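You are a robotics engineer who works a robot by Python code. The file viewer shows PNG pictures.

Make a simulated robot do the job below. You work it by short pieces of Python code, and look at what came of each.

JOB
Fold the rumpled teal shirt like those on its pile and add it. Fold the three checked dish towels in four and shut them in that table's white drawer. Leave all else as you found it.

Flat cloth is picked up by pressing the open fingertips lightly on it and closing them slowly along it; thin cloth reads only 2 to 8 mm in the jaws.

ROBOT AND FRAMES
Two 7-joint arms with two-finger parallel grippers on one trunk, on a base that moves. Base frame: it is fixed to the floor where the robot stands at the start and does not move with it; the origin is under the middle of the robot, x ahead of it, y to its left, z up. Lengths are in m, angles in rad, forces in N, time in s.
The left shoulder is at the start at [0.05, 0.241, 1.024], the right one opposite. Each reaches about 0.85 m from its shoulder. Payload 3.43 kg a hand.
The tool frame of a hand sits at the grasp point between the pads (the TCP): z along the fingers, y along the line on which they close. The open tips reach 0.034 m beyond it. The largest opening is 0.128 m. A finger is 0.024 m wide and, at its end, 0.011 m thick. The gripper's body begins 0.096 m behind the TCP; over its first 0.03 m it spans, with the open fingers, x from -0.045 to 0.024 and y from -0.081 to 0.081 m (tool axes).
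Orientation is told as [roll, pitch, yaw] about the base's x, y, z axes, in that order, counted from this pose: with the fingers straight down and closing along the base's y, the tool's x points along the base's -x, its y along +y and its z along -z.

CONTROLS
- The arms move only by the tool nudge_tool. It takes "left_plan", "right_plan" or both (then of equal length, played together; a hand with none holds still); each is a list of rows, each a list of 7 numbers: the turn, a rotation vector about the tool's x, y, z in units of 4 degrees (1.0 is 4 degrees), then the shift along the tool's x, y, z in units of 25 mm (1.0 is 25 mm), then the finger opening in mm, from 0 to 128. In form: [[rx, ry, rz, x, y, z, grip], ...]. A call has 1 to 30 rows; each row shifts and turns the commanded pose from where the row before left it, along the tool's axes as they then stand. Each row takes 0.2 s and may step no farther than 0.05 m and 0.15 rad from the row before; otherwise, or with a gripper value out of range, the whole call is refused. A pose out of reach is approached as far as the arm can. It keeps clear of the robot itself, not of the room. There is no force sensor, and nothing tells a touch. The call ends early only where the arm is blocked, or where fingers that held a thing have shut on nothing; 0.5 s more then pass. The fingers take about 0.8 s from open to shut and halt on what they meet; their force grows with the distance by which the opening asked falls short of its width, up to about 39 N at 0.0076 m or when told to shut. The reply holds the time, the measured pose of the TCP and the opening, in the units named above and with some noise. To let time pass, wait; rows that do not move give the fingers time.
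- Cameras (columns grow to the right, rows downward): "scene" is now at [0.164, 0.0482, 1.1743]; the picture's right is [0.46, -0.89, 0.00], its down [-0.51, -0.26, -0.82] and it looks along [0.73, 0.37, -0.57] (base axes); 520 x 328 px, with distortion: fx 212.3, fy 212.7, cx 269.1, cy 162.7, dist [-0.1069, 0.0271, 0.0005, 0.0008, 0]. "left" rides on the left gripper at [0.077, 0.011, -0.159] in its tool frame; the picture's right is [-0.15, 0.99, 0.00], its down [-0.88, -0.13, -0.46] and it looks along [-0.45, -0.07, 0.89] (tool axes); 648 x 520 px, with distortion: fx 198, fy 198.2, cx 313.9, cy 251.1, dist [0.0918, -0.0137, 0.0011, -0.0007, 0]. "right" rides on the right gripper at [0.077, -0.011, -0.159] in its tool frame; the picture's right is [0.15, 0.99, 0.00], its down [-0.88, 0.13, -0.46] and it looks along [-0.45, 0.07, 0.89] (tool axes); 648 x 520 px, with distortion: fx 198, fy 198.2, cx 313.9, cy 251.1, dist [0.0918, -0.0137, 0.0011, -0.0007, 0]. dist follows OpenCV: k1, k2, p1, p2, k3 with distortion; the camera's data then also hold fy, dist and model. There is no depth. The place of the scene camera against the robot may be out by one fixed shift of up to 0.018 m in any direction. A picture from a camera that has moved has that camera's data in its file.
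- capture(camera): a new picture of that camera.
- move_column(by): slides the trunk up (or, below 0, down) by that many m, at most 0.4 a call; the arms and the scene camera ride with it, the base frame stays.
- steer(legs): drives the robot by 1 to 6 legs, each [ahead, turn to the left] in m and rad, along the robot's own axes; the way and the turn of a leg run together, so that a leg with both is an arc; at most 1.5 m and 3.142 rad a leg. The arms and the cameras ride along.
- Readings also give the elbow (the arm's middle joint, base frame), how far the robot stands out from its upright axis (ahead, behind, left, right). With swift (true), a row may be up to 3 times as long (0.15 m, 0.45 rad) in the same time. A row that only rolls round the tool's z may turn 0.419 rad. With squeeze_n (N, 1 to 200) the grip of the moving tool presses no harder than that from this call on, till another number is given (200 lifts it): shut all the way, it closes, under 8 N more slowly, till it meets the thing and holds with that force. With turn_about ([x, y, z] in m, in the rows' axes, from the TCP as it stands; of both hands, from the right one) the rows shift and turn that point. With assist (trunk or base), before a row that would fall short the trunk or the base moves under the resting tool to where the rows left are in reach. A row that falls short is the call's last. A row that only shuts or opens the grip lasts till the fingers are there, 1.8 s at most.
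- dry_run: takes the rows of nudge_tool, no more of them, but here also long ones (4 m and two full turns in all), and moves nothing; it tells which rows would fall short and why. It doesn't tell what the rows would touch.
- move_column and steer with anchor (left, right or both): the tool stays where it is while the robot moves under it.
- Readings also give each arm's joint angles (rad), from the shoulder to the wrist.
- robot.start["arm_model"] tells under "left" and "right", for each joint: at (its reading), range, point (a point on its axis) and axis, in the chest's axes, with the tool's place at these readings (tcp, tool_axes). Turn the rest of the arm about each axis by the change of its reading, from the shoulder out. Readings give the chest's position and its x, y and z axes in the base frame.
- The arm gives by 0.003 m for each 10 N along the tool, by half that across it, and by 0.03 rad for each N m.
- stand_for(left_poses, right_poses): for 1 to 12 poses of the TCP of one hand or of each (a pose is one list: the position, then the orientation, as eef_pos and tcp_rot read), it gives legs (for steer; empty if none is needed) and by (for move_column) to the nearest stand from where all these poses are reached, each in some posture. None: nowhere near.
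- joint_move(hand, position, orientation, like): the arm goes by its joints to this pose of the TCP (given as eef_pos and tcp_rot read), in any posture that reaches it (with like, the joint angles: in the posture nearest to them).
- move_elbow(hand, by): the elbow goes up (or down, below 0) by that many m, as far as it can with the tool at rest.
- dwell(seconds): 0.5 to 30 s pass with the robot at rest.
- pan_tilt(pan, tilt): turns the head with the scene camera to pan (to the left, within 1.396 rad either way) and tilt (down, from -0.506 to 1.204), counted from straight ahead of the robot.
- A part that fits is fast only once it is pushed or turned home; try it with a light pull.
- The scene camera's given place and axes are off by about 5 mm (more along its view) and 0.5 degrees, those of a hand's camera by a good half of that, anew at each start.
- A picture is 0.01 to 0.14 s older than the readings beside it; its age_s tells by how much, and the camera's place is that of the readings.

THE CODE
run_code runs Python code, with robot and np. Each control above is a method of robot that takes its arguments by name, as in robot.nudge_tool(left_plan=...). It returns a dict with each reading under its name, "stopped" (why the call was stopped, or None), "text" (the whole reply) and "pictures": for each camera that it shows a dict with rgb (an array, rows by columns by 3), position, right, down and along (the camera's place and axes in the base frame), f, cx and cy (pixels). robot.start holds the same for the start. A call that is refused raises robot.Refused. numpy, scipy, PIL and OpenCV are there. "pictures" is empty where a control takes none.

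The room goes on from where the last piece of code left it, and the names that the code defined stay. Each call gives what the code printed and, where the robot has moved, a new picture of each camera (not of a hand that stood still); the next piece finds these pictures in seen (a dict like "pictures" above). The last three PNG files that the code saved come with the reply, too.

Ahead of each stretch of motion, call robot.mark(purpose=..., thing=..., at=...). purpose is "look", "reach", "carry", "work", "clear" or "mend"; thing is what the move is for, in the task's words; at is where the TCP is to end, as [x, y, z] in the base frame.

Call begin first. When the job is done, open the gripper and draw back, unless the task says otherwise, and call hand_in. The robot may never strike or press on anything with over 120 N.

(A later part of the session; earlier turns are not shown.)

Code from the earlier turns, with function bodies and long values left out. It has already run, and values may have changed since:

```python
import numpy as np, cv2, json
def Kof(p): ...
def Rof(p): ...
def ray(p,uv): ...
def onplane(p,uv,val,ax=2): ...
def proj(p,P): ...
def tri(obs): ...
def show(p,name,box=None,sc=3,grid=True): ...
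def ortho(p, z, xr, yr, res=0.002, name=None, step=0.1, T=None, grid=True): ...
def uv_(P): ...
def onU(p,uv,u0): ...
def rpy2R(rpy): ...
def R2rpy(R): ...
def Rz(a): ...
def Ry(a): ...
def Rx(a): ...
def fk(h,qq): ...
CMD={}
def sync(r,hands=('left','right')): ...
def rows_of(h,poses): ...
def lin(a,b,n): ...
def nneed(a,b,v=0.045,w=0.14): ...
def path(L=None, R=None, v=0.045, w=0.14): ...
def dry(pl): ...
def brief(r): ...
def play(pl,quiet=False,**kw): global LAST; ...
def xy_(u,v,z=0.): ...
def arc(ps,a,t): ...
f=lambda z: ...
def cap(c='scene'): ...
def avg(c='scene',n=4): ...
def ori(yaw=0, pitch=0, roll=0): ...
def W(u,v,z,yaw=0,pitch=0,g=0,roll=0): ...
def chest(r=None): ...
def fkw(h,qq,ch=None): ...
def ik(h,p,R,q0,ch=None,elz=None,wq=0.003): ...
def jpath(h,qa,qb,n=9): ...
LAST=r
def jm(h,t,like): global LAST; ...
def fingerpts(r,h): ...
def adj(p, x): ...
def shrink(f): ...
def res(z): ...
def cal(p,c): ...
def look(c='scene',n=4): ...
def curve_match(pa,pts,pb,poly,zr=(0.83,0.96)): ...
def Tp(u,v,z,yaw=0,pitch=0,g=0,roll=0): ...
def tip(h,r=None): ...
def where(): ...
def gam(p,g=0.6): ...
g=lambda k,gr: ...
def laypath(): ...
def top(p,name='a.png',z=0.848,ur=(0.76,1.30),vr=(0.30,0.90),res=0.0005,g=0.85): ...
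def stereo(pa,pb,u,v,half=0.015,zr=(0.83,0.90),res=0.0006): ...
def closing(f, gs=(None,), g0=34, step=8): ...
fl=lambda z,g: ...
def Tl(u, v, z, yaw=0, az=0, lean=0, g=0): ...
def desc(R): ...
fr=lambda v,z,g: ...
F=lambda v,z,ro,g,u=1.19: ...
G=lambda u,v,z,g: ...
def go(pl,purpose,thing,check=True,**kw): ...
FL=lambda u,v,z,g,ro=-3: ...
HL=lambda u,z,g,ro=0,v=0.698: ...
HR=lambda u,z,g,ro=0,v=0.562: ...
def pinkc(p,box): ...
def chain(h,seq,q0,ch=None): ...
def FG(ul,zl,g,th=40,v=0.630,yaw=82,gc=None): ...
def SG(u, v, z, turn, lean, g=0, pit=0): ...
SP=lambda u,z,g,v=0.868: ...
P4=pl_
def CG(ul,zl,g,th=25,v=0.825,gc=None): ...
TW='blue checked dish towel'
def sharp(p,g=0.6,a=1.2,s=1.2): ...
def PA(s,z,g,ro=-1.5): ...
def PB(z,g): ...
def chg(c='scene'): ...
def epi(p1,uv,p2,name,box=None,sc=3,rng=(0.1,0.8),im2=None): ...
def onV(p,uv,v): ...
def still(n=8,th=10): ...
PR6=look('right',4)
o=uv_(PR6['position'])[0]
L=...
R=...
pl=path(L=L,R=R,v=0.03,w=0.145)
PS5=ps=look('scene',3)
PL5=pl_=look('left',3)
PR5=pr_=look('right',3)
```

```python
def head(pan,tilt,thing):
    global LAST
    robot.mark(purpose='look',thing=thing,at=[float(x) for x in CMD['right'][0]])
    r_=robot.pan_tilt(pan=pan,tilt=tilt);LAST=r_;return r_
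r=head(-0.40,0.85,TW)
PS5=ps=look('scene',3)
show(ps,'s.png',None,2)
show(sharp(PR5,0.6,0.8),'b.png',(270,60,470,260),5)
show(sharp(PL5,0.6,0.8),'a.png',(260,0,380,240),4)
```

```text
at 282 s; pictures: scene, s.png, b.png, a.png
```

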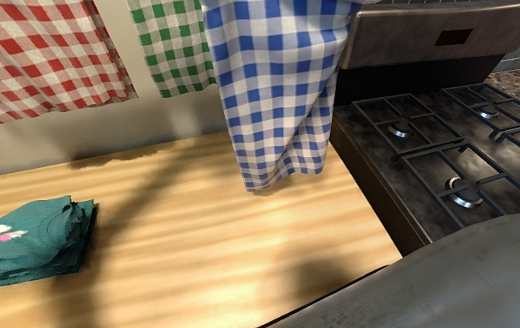

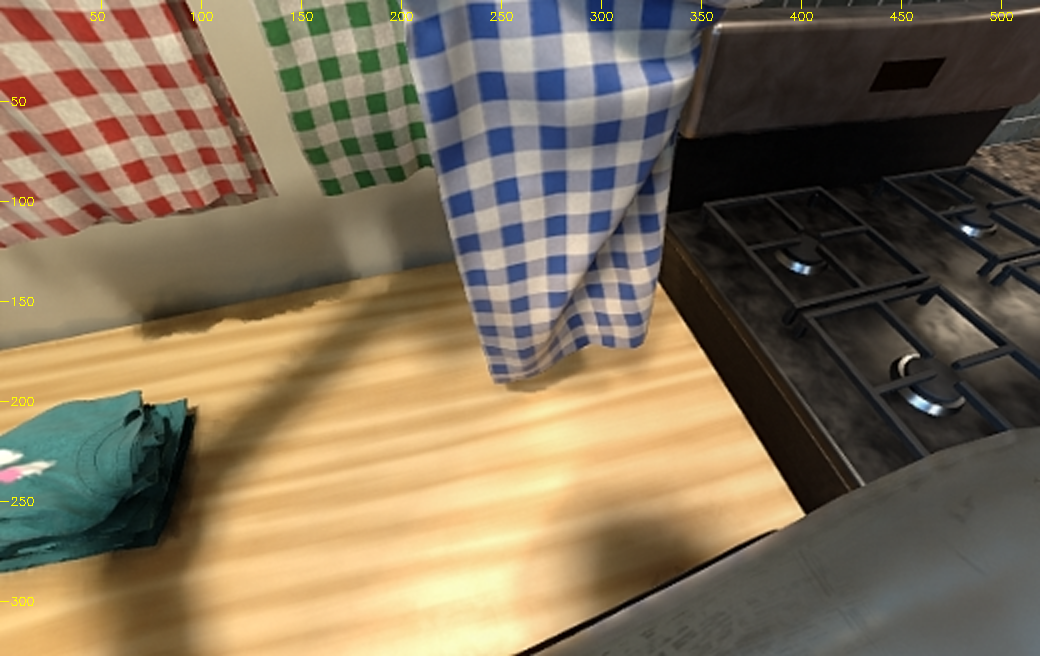

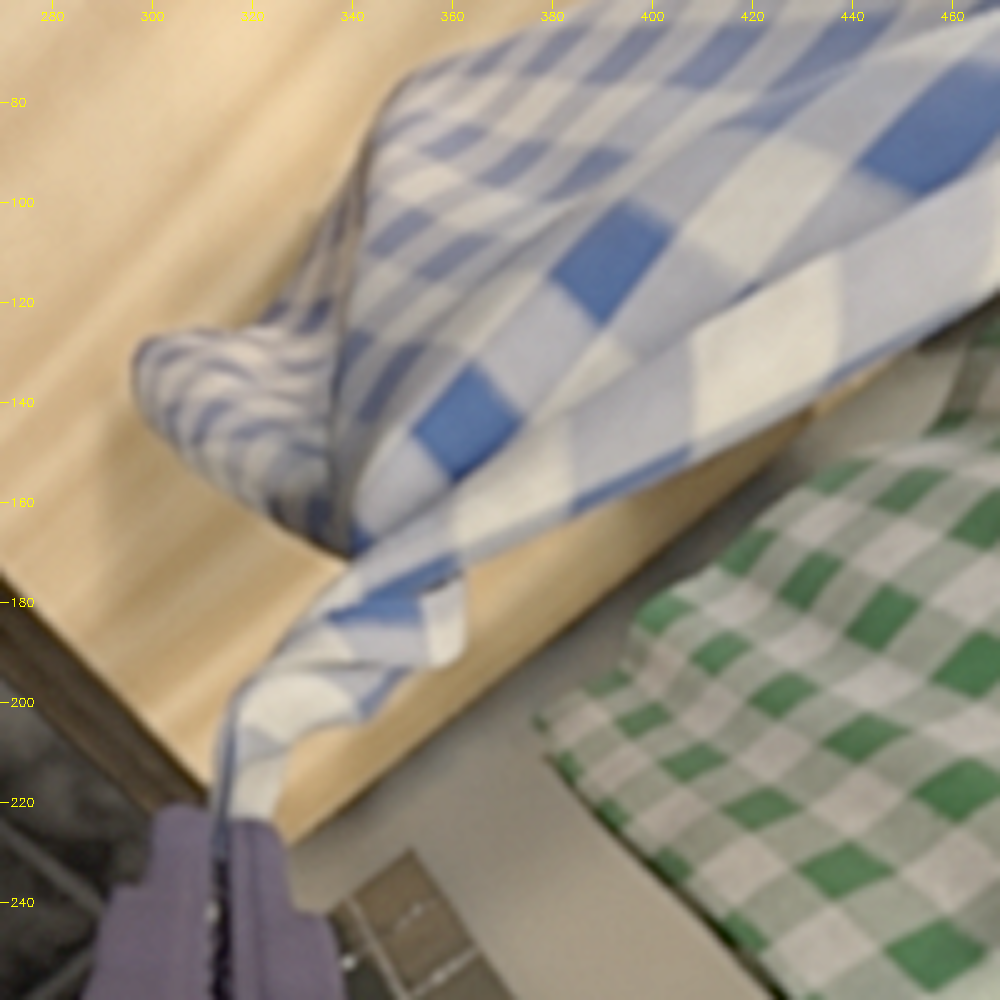

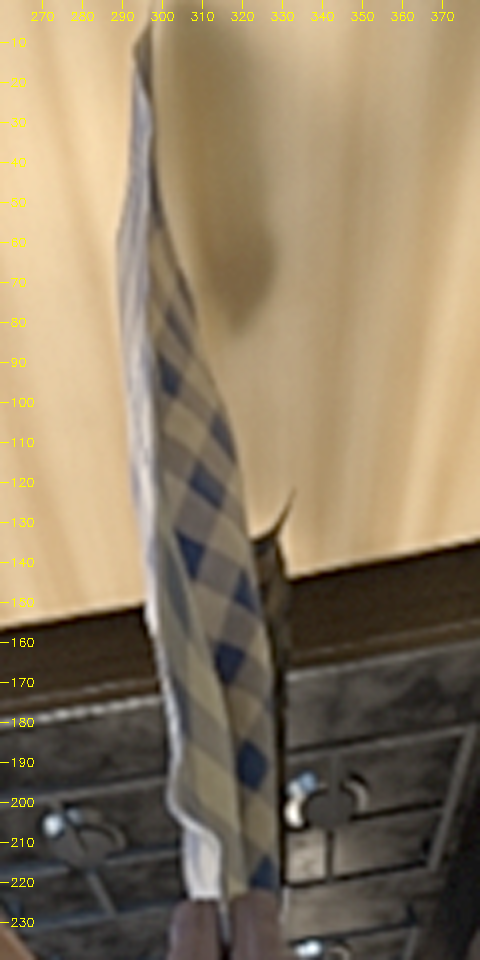

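```python
L=[Tp(1.13,0.408,1.315,-90,40,0,22)]
R=[Tl(1.13,0.155,1.315,-42,5,66,0)]
chain('left',[('l',x) for x in L],LAST['left_joint angles']);chain('right',[('r',x) for x in R],LAST['right_joint angles'])
pl=path(L=L,R=R,v=0.03,w=0.12)
r=go(pl,'work',TW)
still(10)
PS5=ps=look('scene',3);PL5=pl_=look('left',3);PR5=pr_=look('right',3)
show(sharp(ps,0.9,0.6),'s.png',(170,0,390,220),5)
```

```text
l      [-81.9 -57.8  44.7] [ 2.02  0.25 -1.23  1.28  1.87 -1.32 -0.37] 0.0 wrist [1.029 0.569 1.507] elbow [0.888 0.784 1.351] d 0.512
r      [-42.   5.  66.] [ 2.67  1.45 -1.81  2.26 -1.8   1.38 -1.46] 0.0001 wrist [0.884 0.133 1.425] elbow [ 0.763 -0.088  1.261] d 0.296
DRY 8 every row is in reach
t 284.2 stopped None base [0.5629, 0.4997, 0.237] chest z 1.2145 out [0.54, 0.28, 0.37, 0.61]
  left [1.0687 0.5386 1.3414] [ 0.384 -0.702 -1.473] gap 0.002 err mm [-0.2  0.9  2.3] 0.004 q [2.025, 0.257, -1.248, 1.283, 1.888, -1.306, -0.379] el [0.803, 0.87, 1.354]
  right [1.0765 0.2618 1.3282] [ 1.026 -0.674 -1.023] gap 0.0026 err mm [-1.9  0.5 -0.6] 0.002 q [2.531, 1.459, -1.67, 2.274, -1.812, 1.398, -1.459] el [0.771, -0.011, 1.258]
left tip [1.1298 0.4088 1.3173] elbow [0.8858 0.7855 1.354 ]
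right tip [1.1282 0.1557 1.3144] elbow [ 0.7661 -0.0879  1.258 ]
still after 3 2.1
at 287 s; pictures: scene, right, left, s.png
```

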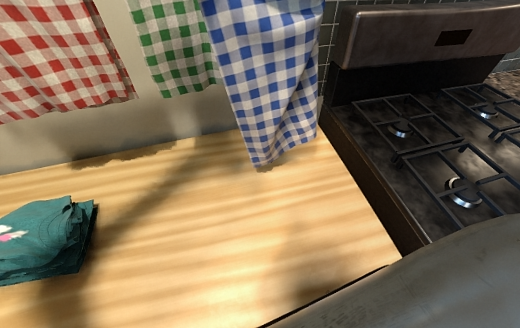

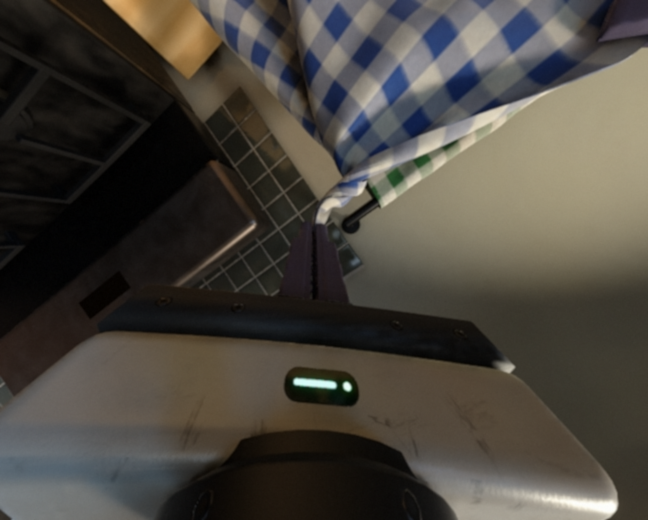

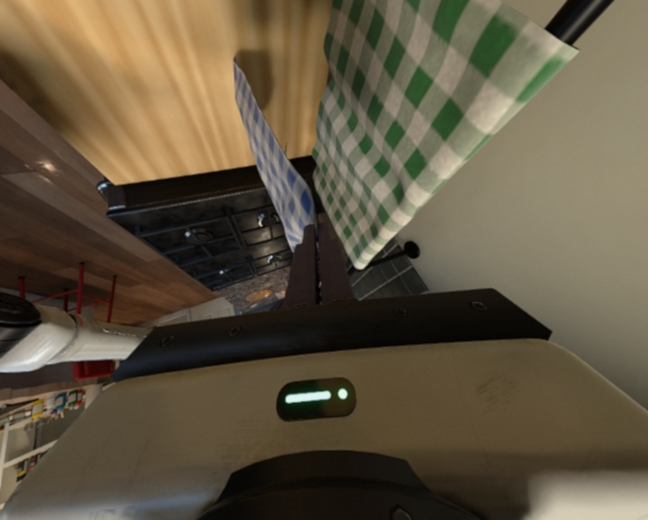

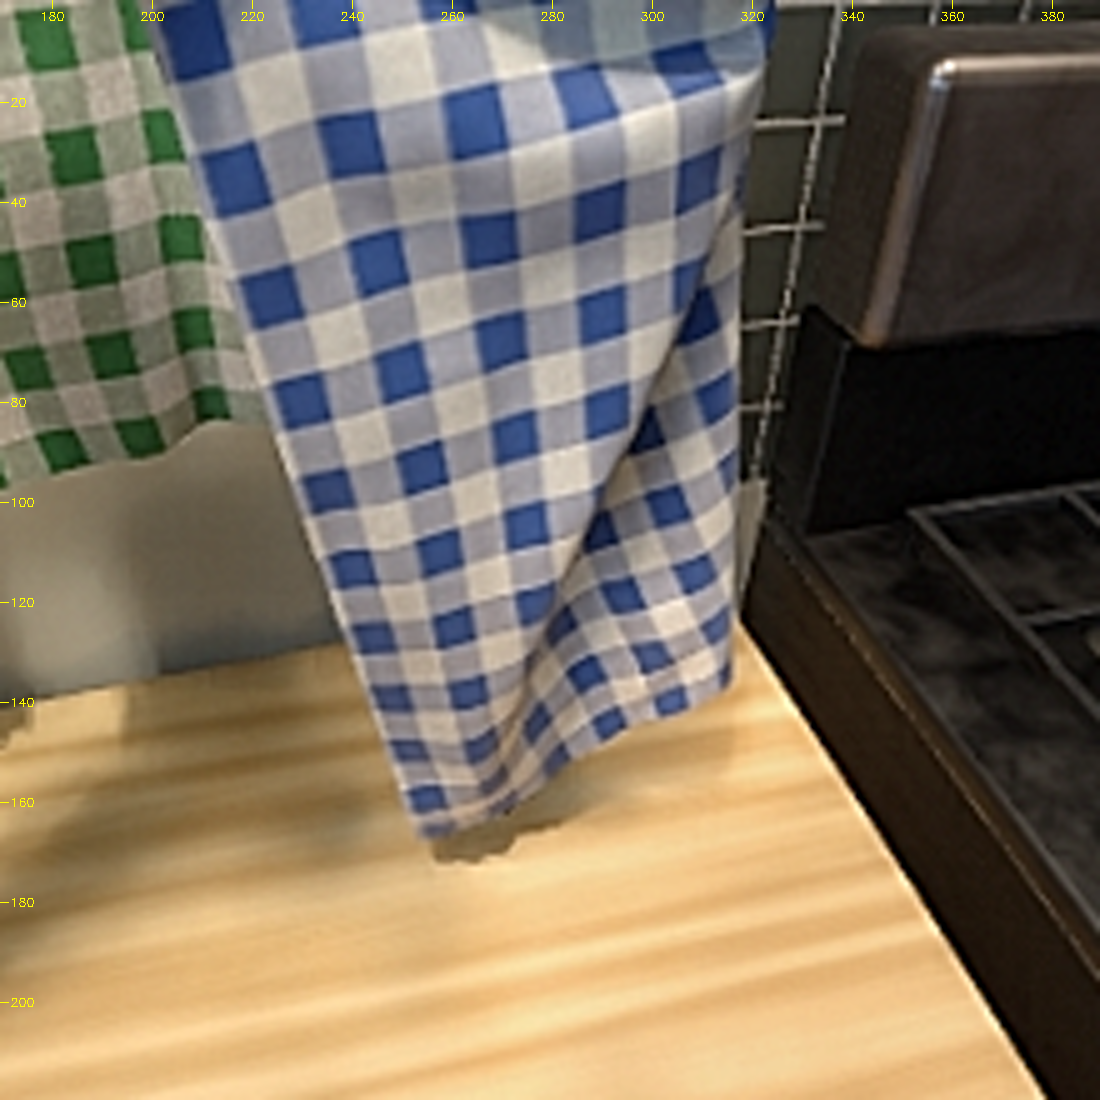

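```python
PR5=look('right',12)
show(sharp(PR5,0.6,1.0),'a.png',(290,130,410,240),10)
show(sharp(PR5,0.6,0.8),'b.png',(180,0,648,250),2)
show(sharp(PR6,0.5,0.8),'c.png',(285,160,375,240),11)
```

```text
at 287 s; pictures: a.png, b.png, c.png
```

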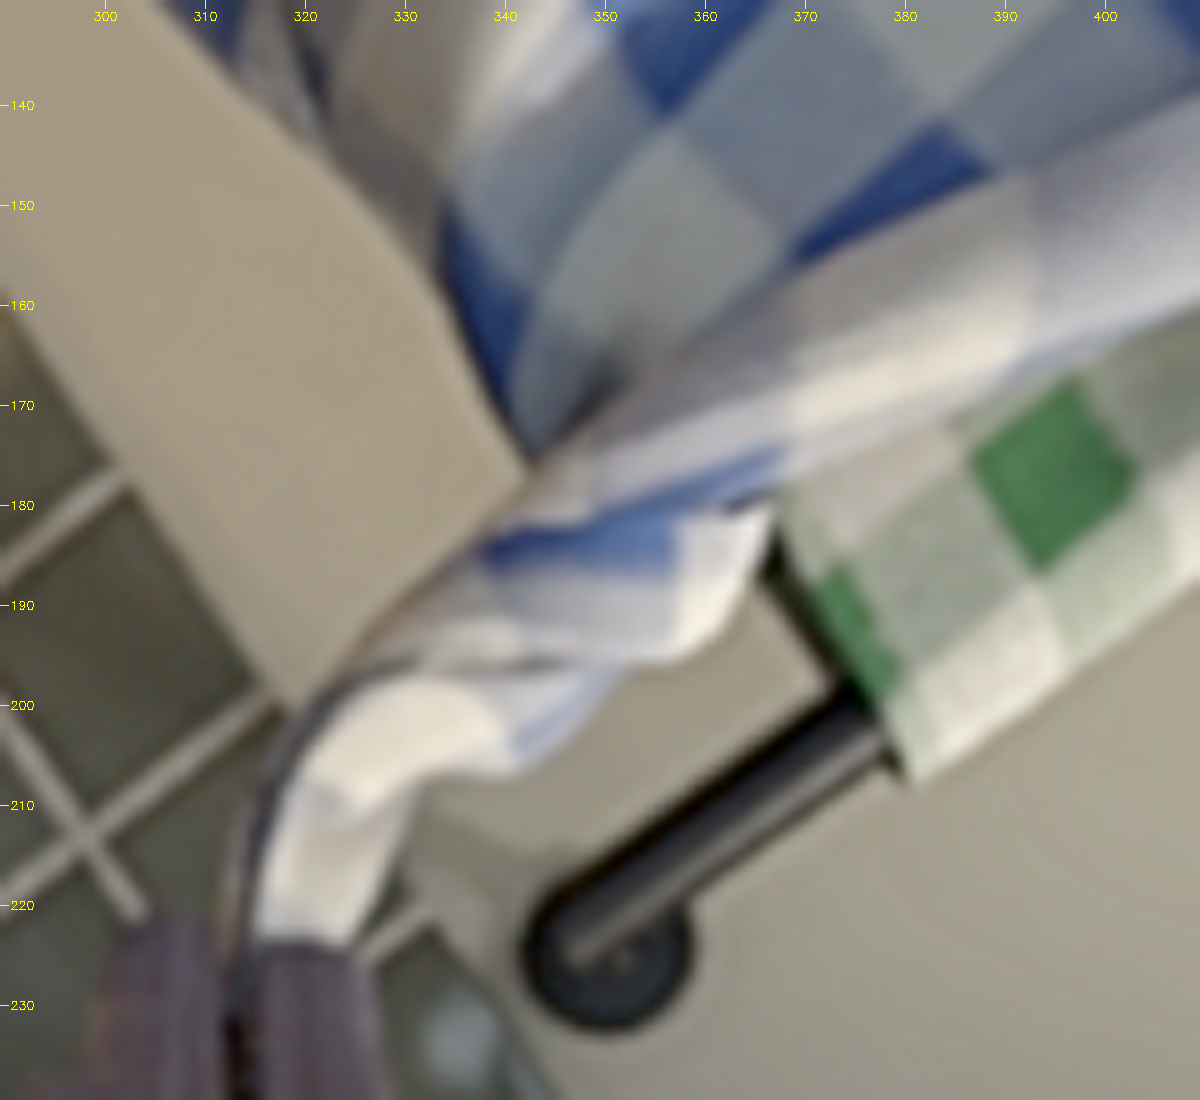

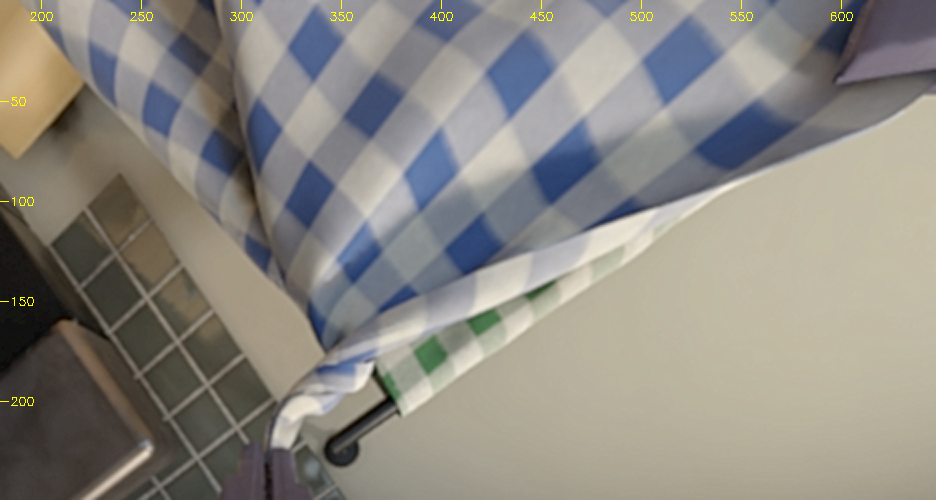

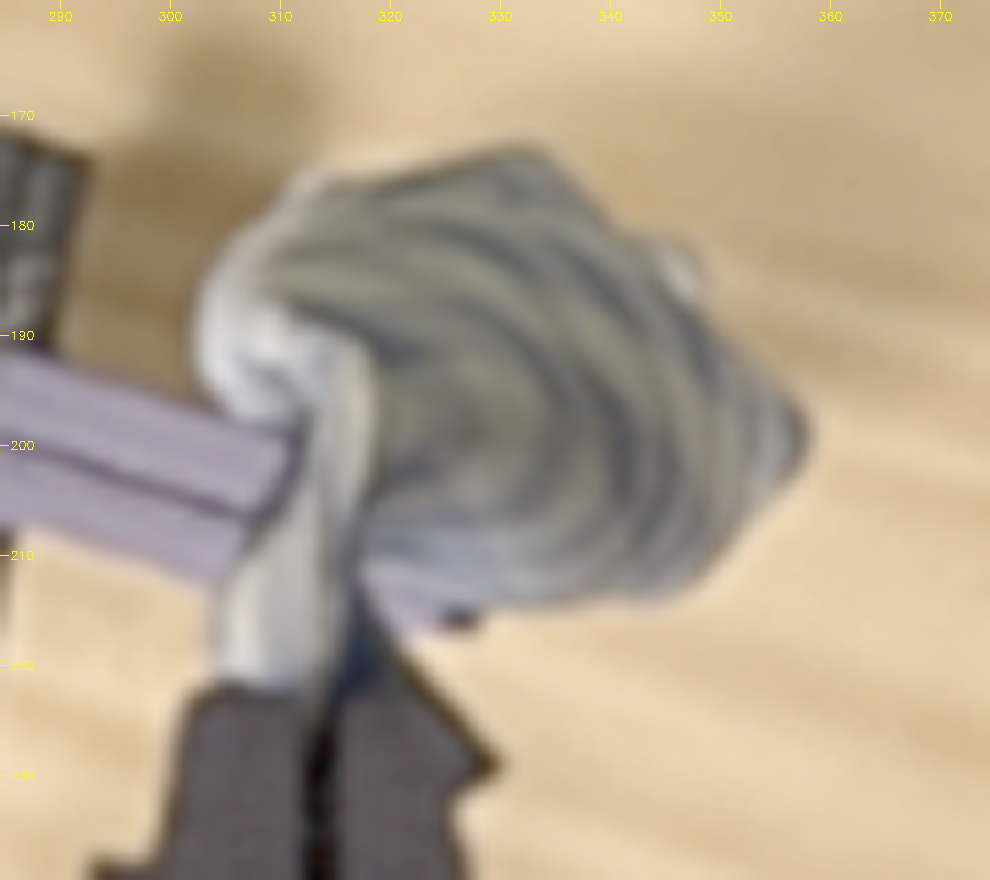

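```python
L=[Tp(1.08,0.44,1.335,-90,22,0,20),Tp(1.04,0.46,1.35,-90,4,0,18),Tp(1.02,0.47,1.355,-90,-10,0,15)]
R=[Tl(1.08,0.235,1.22,-62,35,72,0),Tl(1.04,0.32,1.16,-80,65,82,0),Tp(1.02,0.40,1.125,-90,-95,0,0)]
chain('left',[('l',x) for x in L],LAST['left_joint angles']);chain('right',[('r',x) for x in R],LAST['right_joint angles'])
pl=path(L=L,R=R,v=0.03,w=0.13)
r=go(pl,'mend',TW)
R=[Tp(1.02,0.395,1.12,-90,-95,30,0),Tp(1.02,0.375,1.11,-90,-95,44,0),Tp(1.02,0.355,1.10,-90,-95,44,0)]
r=go(path(R=R,v=0.03),'mend',TW)
still(10)
PS5=ps=look('scene',3);PL5=pl_=look('left',3);PR5=pr_=look('right',3)
show(sharp(ps,0.9,0.6),'s.png',(100,0,340,240),4)
show(sharp(pr_,0.6,0.8),'b.png',(200,0,440,310),4)
```

```text
l      [-86.1 -45.8  29.4] [ 2.22  0.16 -1.28  1.17  1.94 -1.63 -0.43] 0.0 wrist [0.988 0.535 1.57 ] elbow [0.863 0.753 1.405] d 0.53
l      [-89.4 -12.1  18.4] [ 2.37  0.   -1.34  1.    1.95 -1.91 -0.53] 0.0 wrist [0.956 0.478 1.606] elbow [0.84  0.699 1.439] d 0.554
l      [-91.3  32.9  18. ] [ 2.58 -0.16 -1.71  0.81  2.2  -1.99 -0.74] 0.0001 wrist [0.95  0.425 1.612] elbow [0.797 0.641 1.469] d 0.576
r      [-62.  35.  72.] [ 2.49  1.9  -1.91  2.49 -1.58  0.88 -1.18] 0.0 wrist [0.87  0.088 1.304] elbow [ 0.688 -0.092  1.145] d 0.234
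r      [-80.  65.  82.] [ 2.73  2.06 -2.55  2.36 -1.02  0.73 -1.33] 0.0001 wrist [0.927 0.078 1.198] elbow [ 0.692 -0.071  1.084] d 0.271
r      [-90.  90.  95.] [ 1.81  1.29 -2.23  2.03  0.41  0.84 -2.24] 0.0002 wrist [1.02  0.131 1.102] elbow [ 0.831 -0.067  1.226] d 0.356
DRY 20 every row is in reach
t 291.7 stopped None base [0.5629, 0.4997, 0.237] chest z 1.2141 out [0.45, 0.28, 0.3, 0.6]
  left [0.9596 0.564  1.3891] [ 0.265  0.178 -1.468] gap 0.002 err mm [-0.2  1.1  1.8] 0.005 q [2.559, -0.164, -1.651, 0.801, 2.145, -2.014, -0.73] el [0.734, 0.718, 1.466]
  right [0.9773 0.4664 1.1218] [3.108 1.48  1.63 ] gap 0.0026 err mm [-1.1  0.3 -0.2] 0.009 q [1.922, 1.269, -2.375, 2.039, 0.482, 0.853, -2.314] el [0.837, 0.019, 1.237]
left tip [1.02   0.4712 1.3568] elbow [0.802  0.6411 1.466 ]
right tip [1.0192 0.4004 1.1249] elbow [ 0.8347 -0.0647  1.237 ]
DRY 3 every row is in reach
t 293.3 stopped None base [0.5629, 0.4997, 0.237] chest z 1.2137 out [0.44, 0.28, 0.3, 0.61]
  left [0.9599 0.5641 1.389 ] [ 0.267  0.176 -1.468] gap 0.002 err mm [0.1 1.2 1.7] 0.006 q [2.559, -0.164, -1.649, 0.799, 2.143, -2.014, -0.73] el [0.734, 0.718, 1.465]
  right [0.9817 0.421  1.0961] [3.117 1.48  1.648] gap 0.0438 err mm [-1.1 -0.4 -0.9] 0.004 q [1.761, 1.374, -2.258, 1.944, 0.323, 0.988, -2.232] el [0.813, 0.004, 1.216]
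left tip [1.0204 0.4712 1.3567] elbow [0.802  0.6411 1.465 ]
right tip [1.0188 0.3548 1.0992] elbow [ 0.8093 -0.0772  1.216 ]
still after 5 2.3
at 297 s; pictures: scene, right, left, s.png, b.png
```

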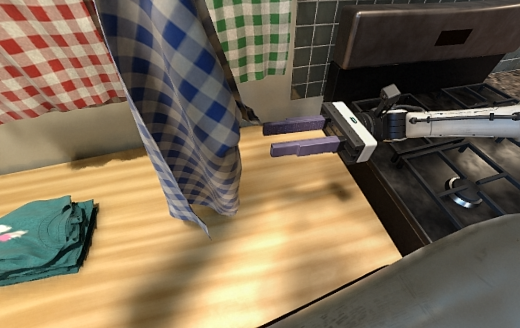

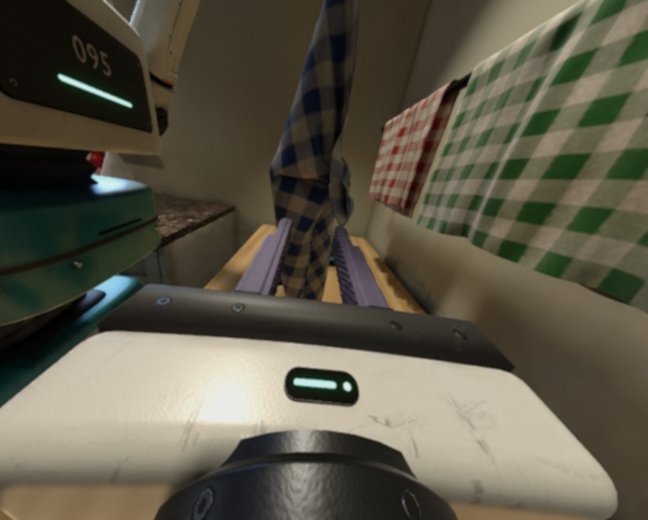

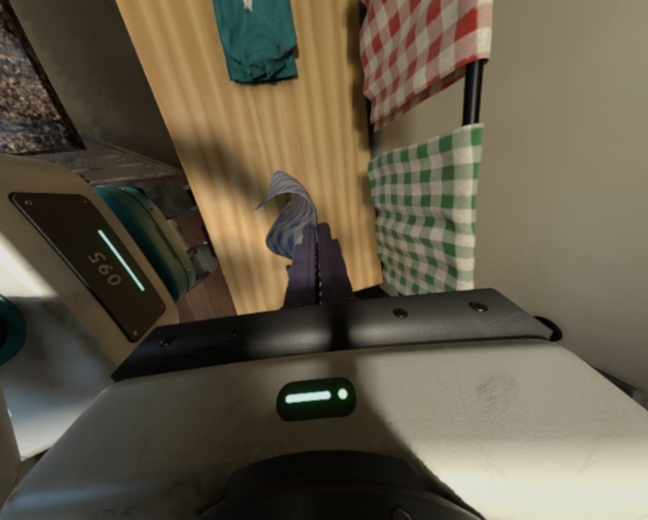

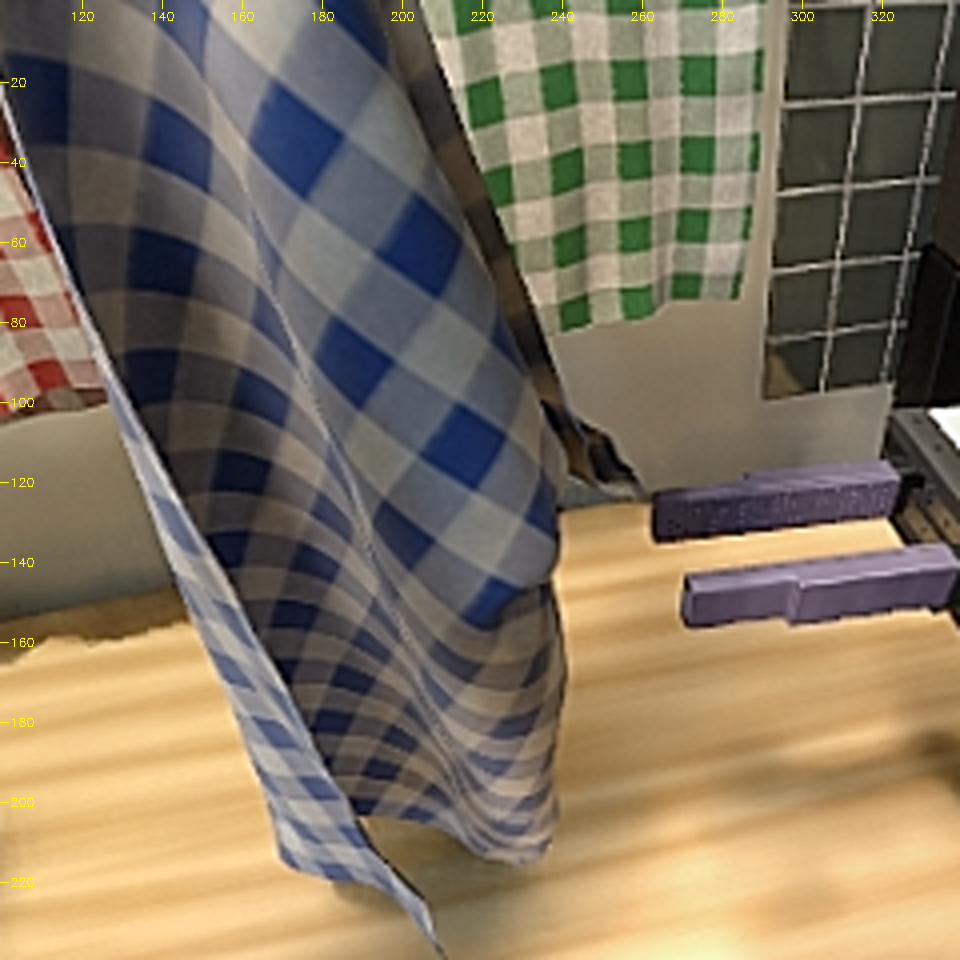

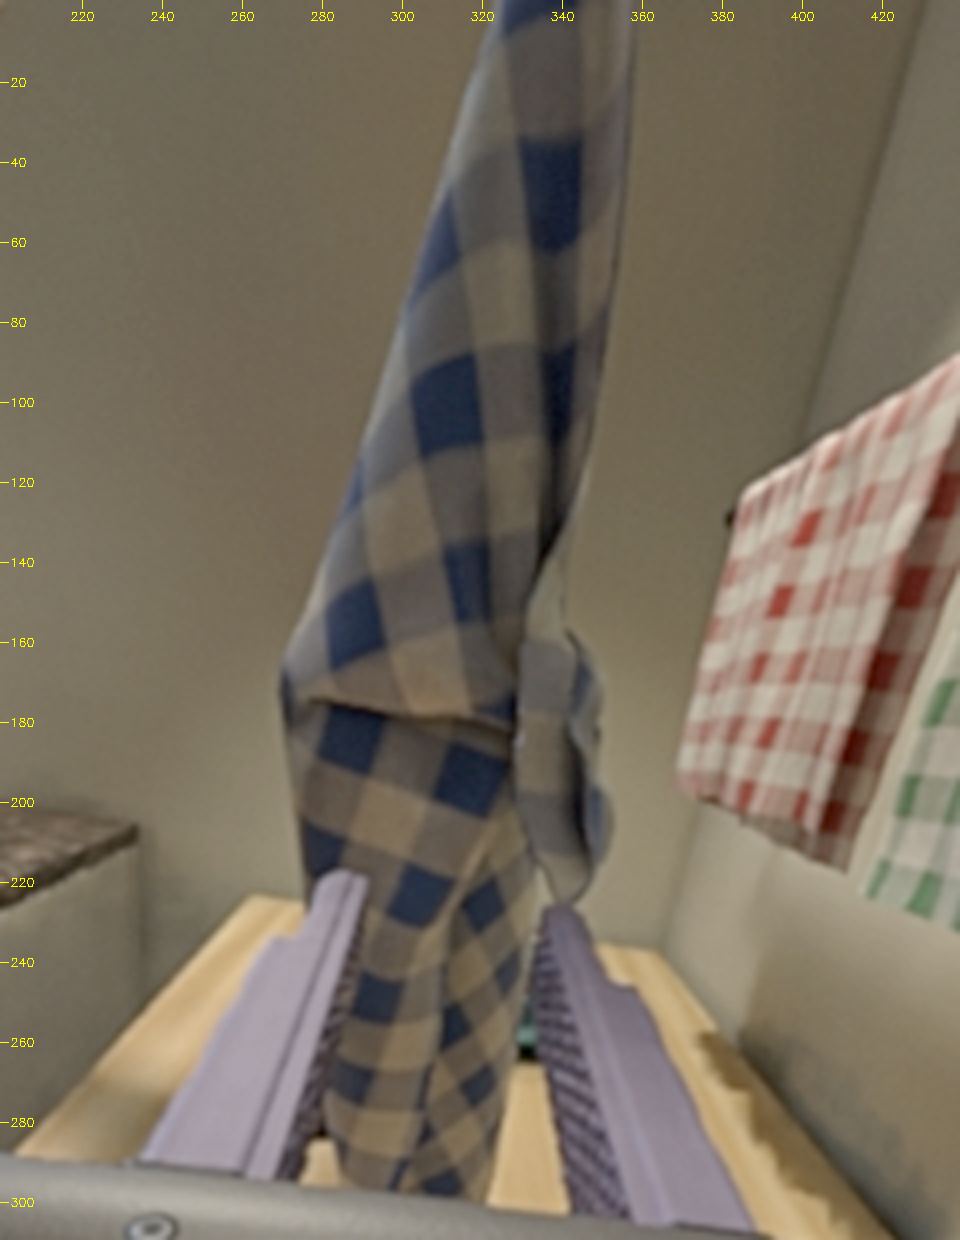

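```python
show(sharp(look('right',8),0.5,0.8),'c.png',(300,130,380,250),8)
R=[Tp(1.012,0.32,1.085,-90,-95,44,0)]
r=go(path(R=R,v=0.03),'mend',TW)
still(10)
PS5=ps=look('scene',4);PR5=pr_=look('right',6)
show(sharp(ps,0.6,0.6),'s.png',(170,40,310,200),6)
show(sharp(pr_,0.5,0.8),'b.png',(250,80,390,260),6)
```

```text
DRY 2 every row is in reach
t 298.2 stopped None base [0.5629, 0.4997, 0.237] chest z 1.2137 out [0.44, 0.28, 0.3, 0.61]
  left [0.9599 0.5642 1.389 ] [ 0.267  0.176 -1.468] gap 0.002 err mm [0.1 1.3 1.7] 0.006 q [2.56, -0.164, -1.653, 0.799, 2.147, -2.012, -0.73] el [0.733, 0.718, 1.466]
  right [0.9774 0.3859 1.0819] [3.121 1.48  1.651] gap 0.0438 err mm [-1.   0.2 -0.1] 0.004 q [1.63, 1.456, -2.152, 1.897, 0.237, 1.086, -2.199] el [0.791, -0.006, 1.206]
left tip [1.0204 0.4713 1.3567] elbow [0.801  0.6412 1.466 ]
right tip [1.011  0.3203 1.085 ] elbow [ 0.7864 -0.0849  1.206 ]
still after 0 1.9
at 298 s; pictures: scene, right, c.png, s.png, b.png
```

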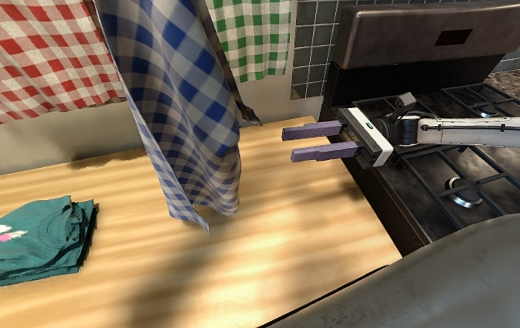

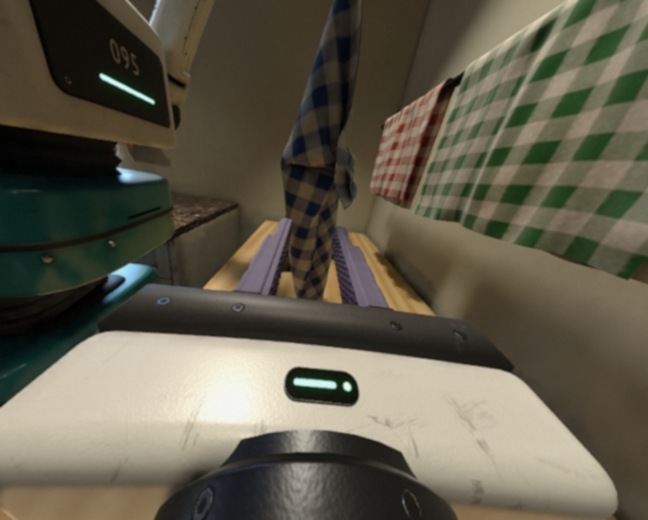

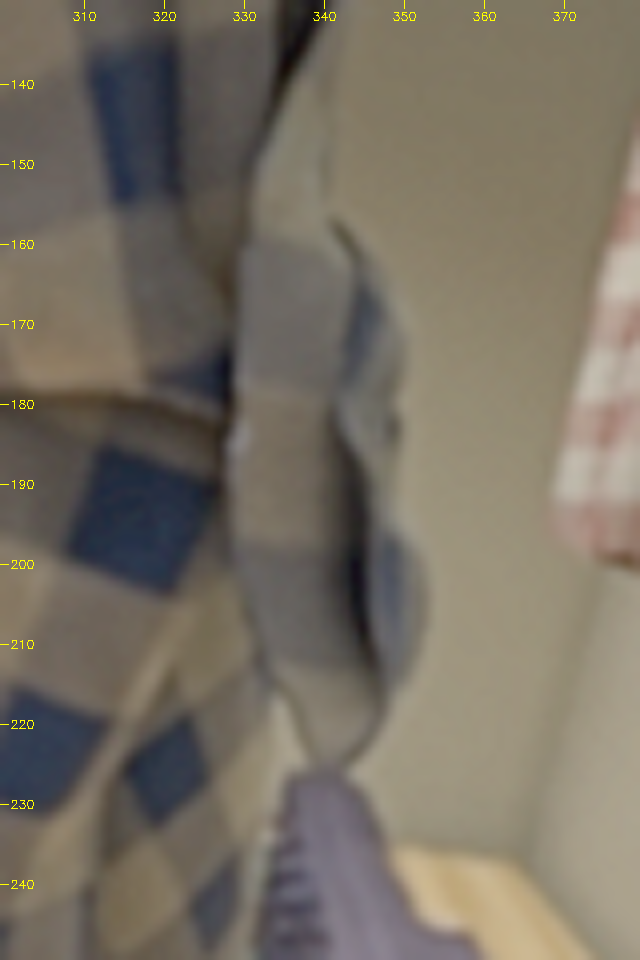

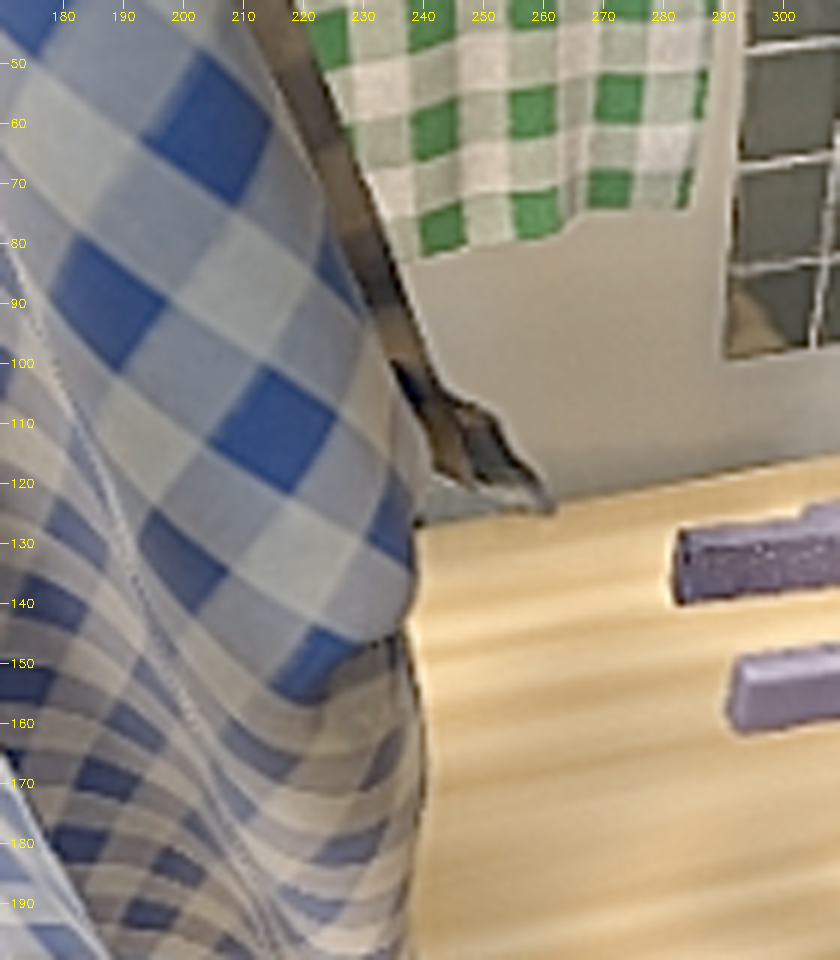

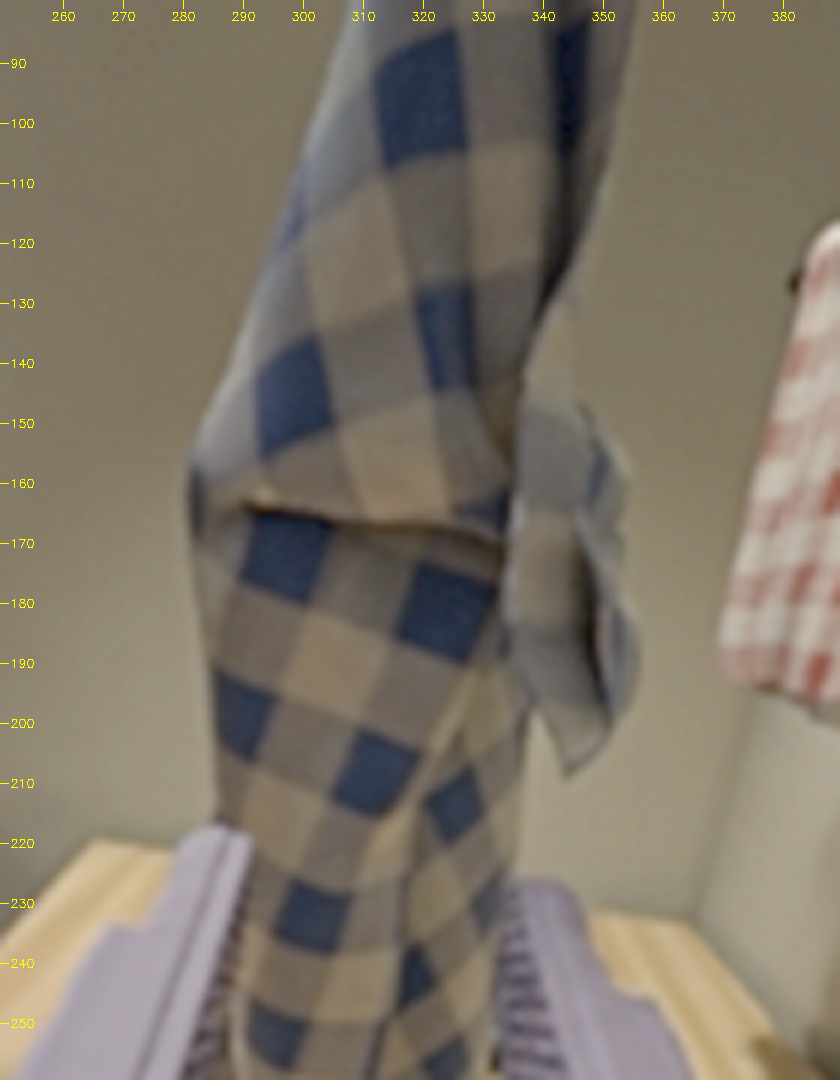

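```python
PRa=PR5;PSa=PS5
X,e=tri([(PRa,np.array([344,208.5])),(PSa,np.array([262,125.]))]);print('tip',uv_(X),e)
L=[Tl(1.03,0.465,1.36,-165,33,18,0)]
pl=path(L=L,v=0.03,w=0.10)
r=go(pl,'mend',TW)
still(12)
PS5=ps=look('scene',6);PR5=pr_=look('right',8)
show(sharp(ps,0.6,0.6),'s.png',(120,40,300,260),5)
show(sharp(pr_,0.5,0.8),'b.png',(220,80,380,300),5)
```

```text
tip [[1.0457 0.3591 1.1049]] [array([-2.6,  2.2]), array([-0.4, -2.2])]
DRY 13 every row is in reach
t 301.4 stopped None base [0.5629, 0.4997, 0.237] chest z 1.2149 out [0.46, 0.28, 0.3, 0.61]
  left [0.97   0.5602 1.3932] [-0.101  0.298 -2.796] gap 0.002 err mm [-0.2  1.3  0.9] 0.001 q [2.573, -0.225, -1.733, 0.686, 2.192, -2.012, -2.094] el [0.733, 0.7, 1.464]
  right [0.9773 0.3859 1.0819] [3.108 1.48  1.639] gap 0.0438 err mm [-1.1  0.2 -0.1] 0.005 q [1.628, 1.452, -2.154, 1.894, 0.239, 1.087, -2.204] el [0.791, -0.006, 1.207]
left tip [1.0299 0.4663 1.3609] elbow [0.7992 0.6233 1.464 ]
right tip [1.0109 0.3203 1.085 ] elbow [ 0.7864 -0.0849  1.207 ]
still after 4 3.0
at 305 s; pictures: scene, left, s.png, b.png
```

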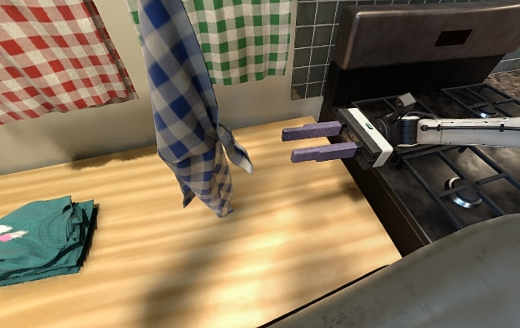

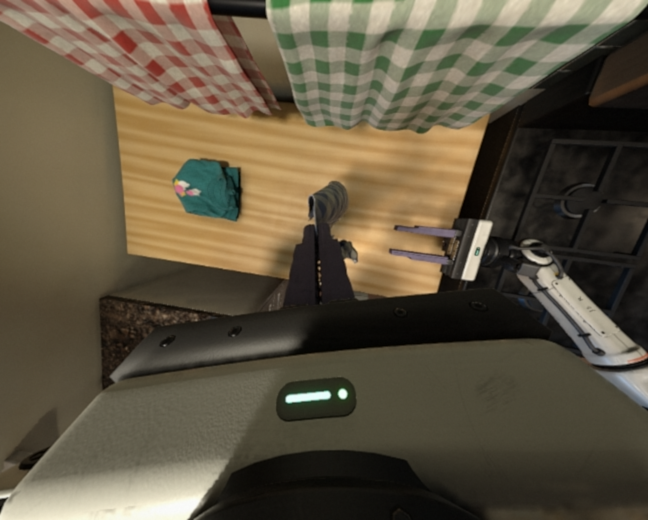

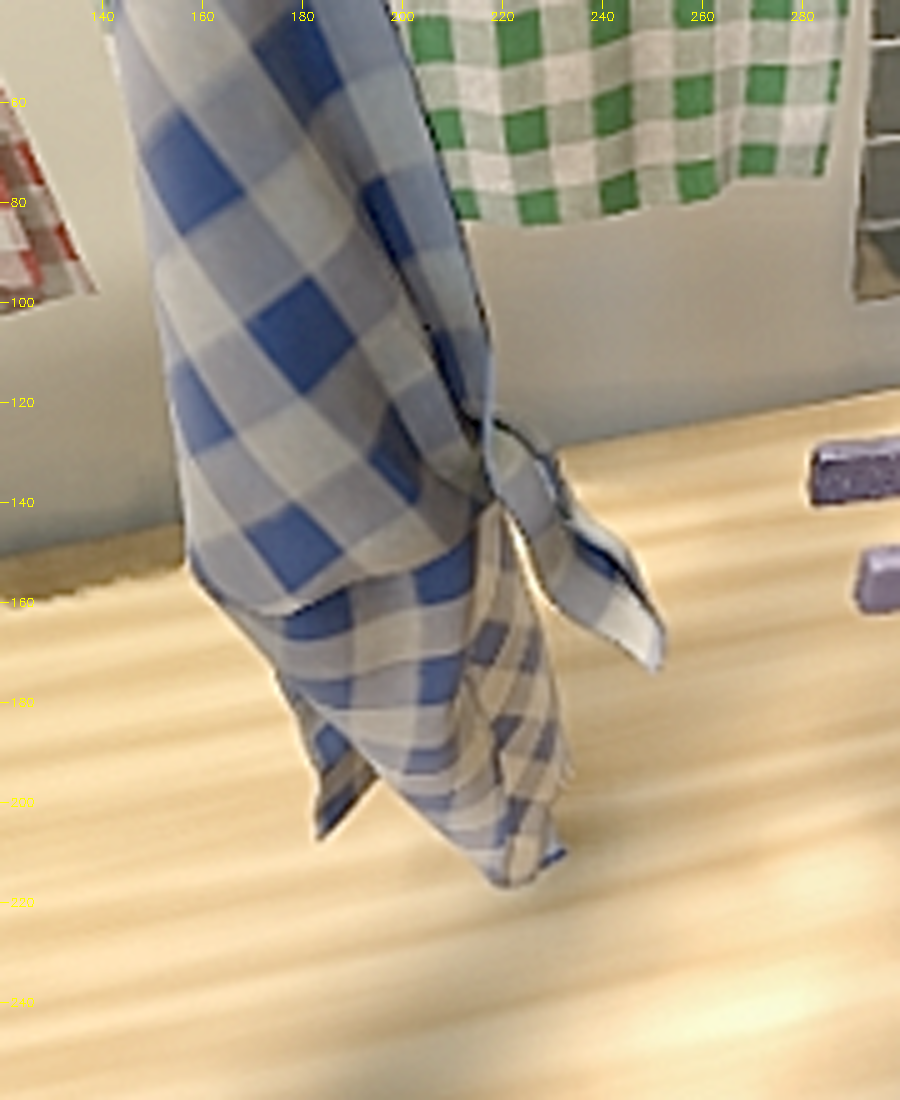

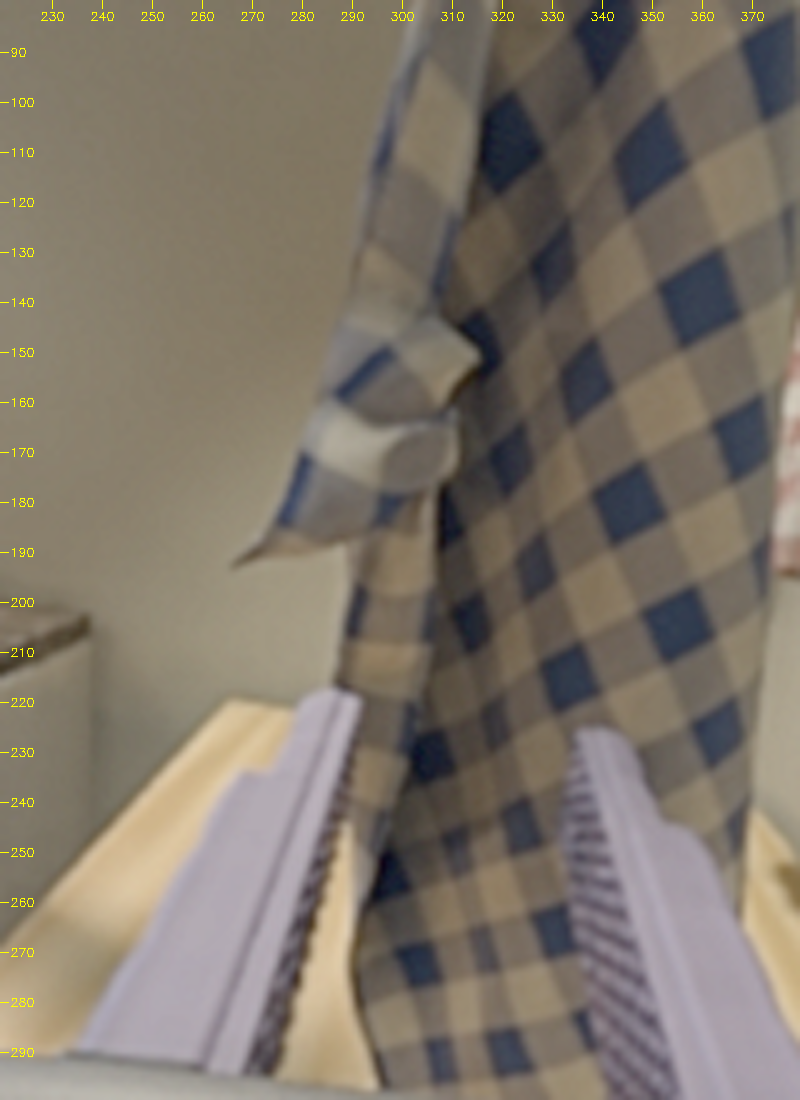

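```python
PL5=look('left',6)
show(sharp(PL5,0.5,0.8),'a.png',(295,170,375,280),8)
for nm,a,b in [('tip',(265.5,193),(251,174)),('root',(305,143),(219,124)),('loop',(311,168),(232,137))]:
    X,e=tri([(PR5,np.array(a,float)),(PS5,np.array(b,float))]);print(nm,uv_(X).round(3),e,proj(PL5,X).round(0))
for q in [(306,190),(305,210),(301,235),(291,195),(289,215)]:
    print(q)
    for v in (0.40,0.42,0.44,0.46):
        X=onV(PR5,q,v);print('   ',X.round(3),proj(PS5,xy_(*X))[0].round(0))
show(sharp(PS5,0.6,0.8),'s.png',(195,110,265,225),9)
show(sharp(PR5,0.5,1.0),'b.png',(255,120,335,230),9)
```

```text
tip [[0.945 0.401 1.104]] [array([-2.2,  1.2]), array([-1. , -2.1])] [[353. 263.]]
root [[0.988 0.43  1.171]] [array([-2.5,  2.9]), array([-0.5, -3.6])] [[344. 248.]]
loop [[0.998 0.416 1.14 ]] [array([-4.5,  4.2]), array([-1.1, -5.5])] [[351. 242.]]
(306, 190)
    [1.    0.4   1.118] [243. 139.]
    [1.    0.42  1.117] [230. 142.]
    [1.    0.44  1.115] [218. 146.]
    [1.    0.46  1.113] [205. 149.]
(305, 210)
    [1.003 0.4   1.092] [244. 150.]
    [1.002 0.42  1.088] [233. 154.]
    [1.002 0.44  1.085] [221. 158.]
    [1.002 0.46  1.081] [210. 162.]
(301, 235)
    [1.001 0.4   1.055] [246. 165.]
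    [1.001 0.42  1.049] [236. 169.]
    [1.001 0.44  1.043] [225. 174.]
    [1.001 0.46  1.036] [215. 178.]
(291, 195)
    [0.981 0.4   1.109] [246. 152.]
    [0.98  0.42  1.106] [233. 156.]
    [0.978 0.44  1.104] [221. 161.]
    [0.977 0.46  1.102] [208. 165.]
(289, 215)
    [0.981 0.4   1.082] [247. 163.]
    [0.98  0.42  1.077] [236. 168.]
    [0.978 0.44  1.073] [224. 173.]
    [0.976 0.46  1.068] [213. 178.]
at 305 s; pictures: a.png, s.png, b.png
```

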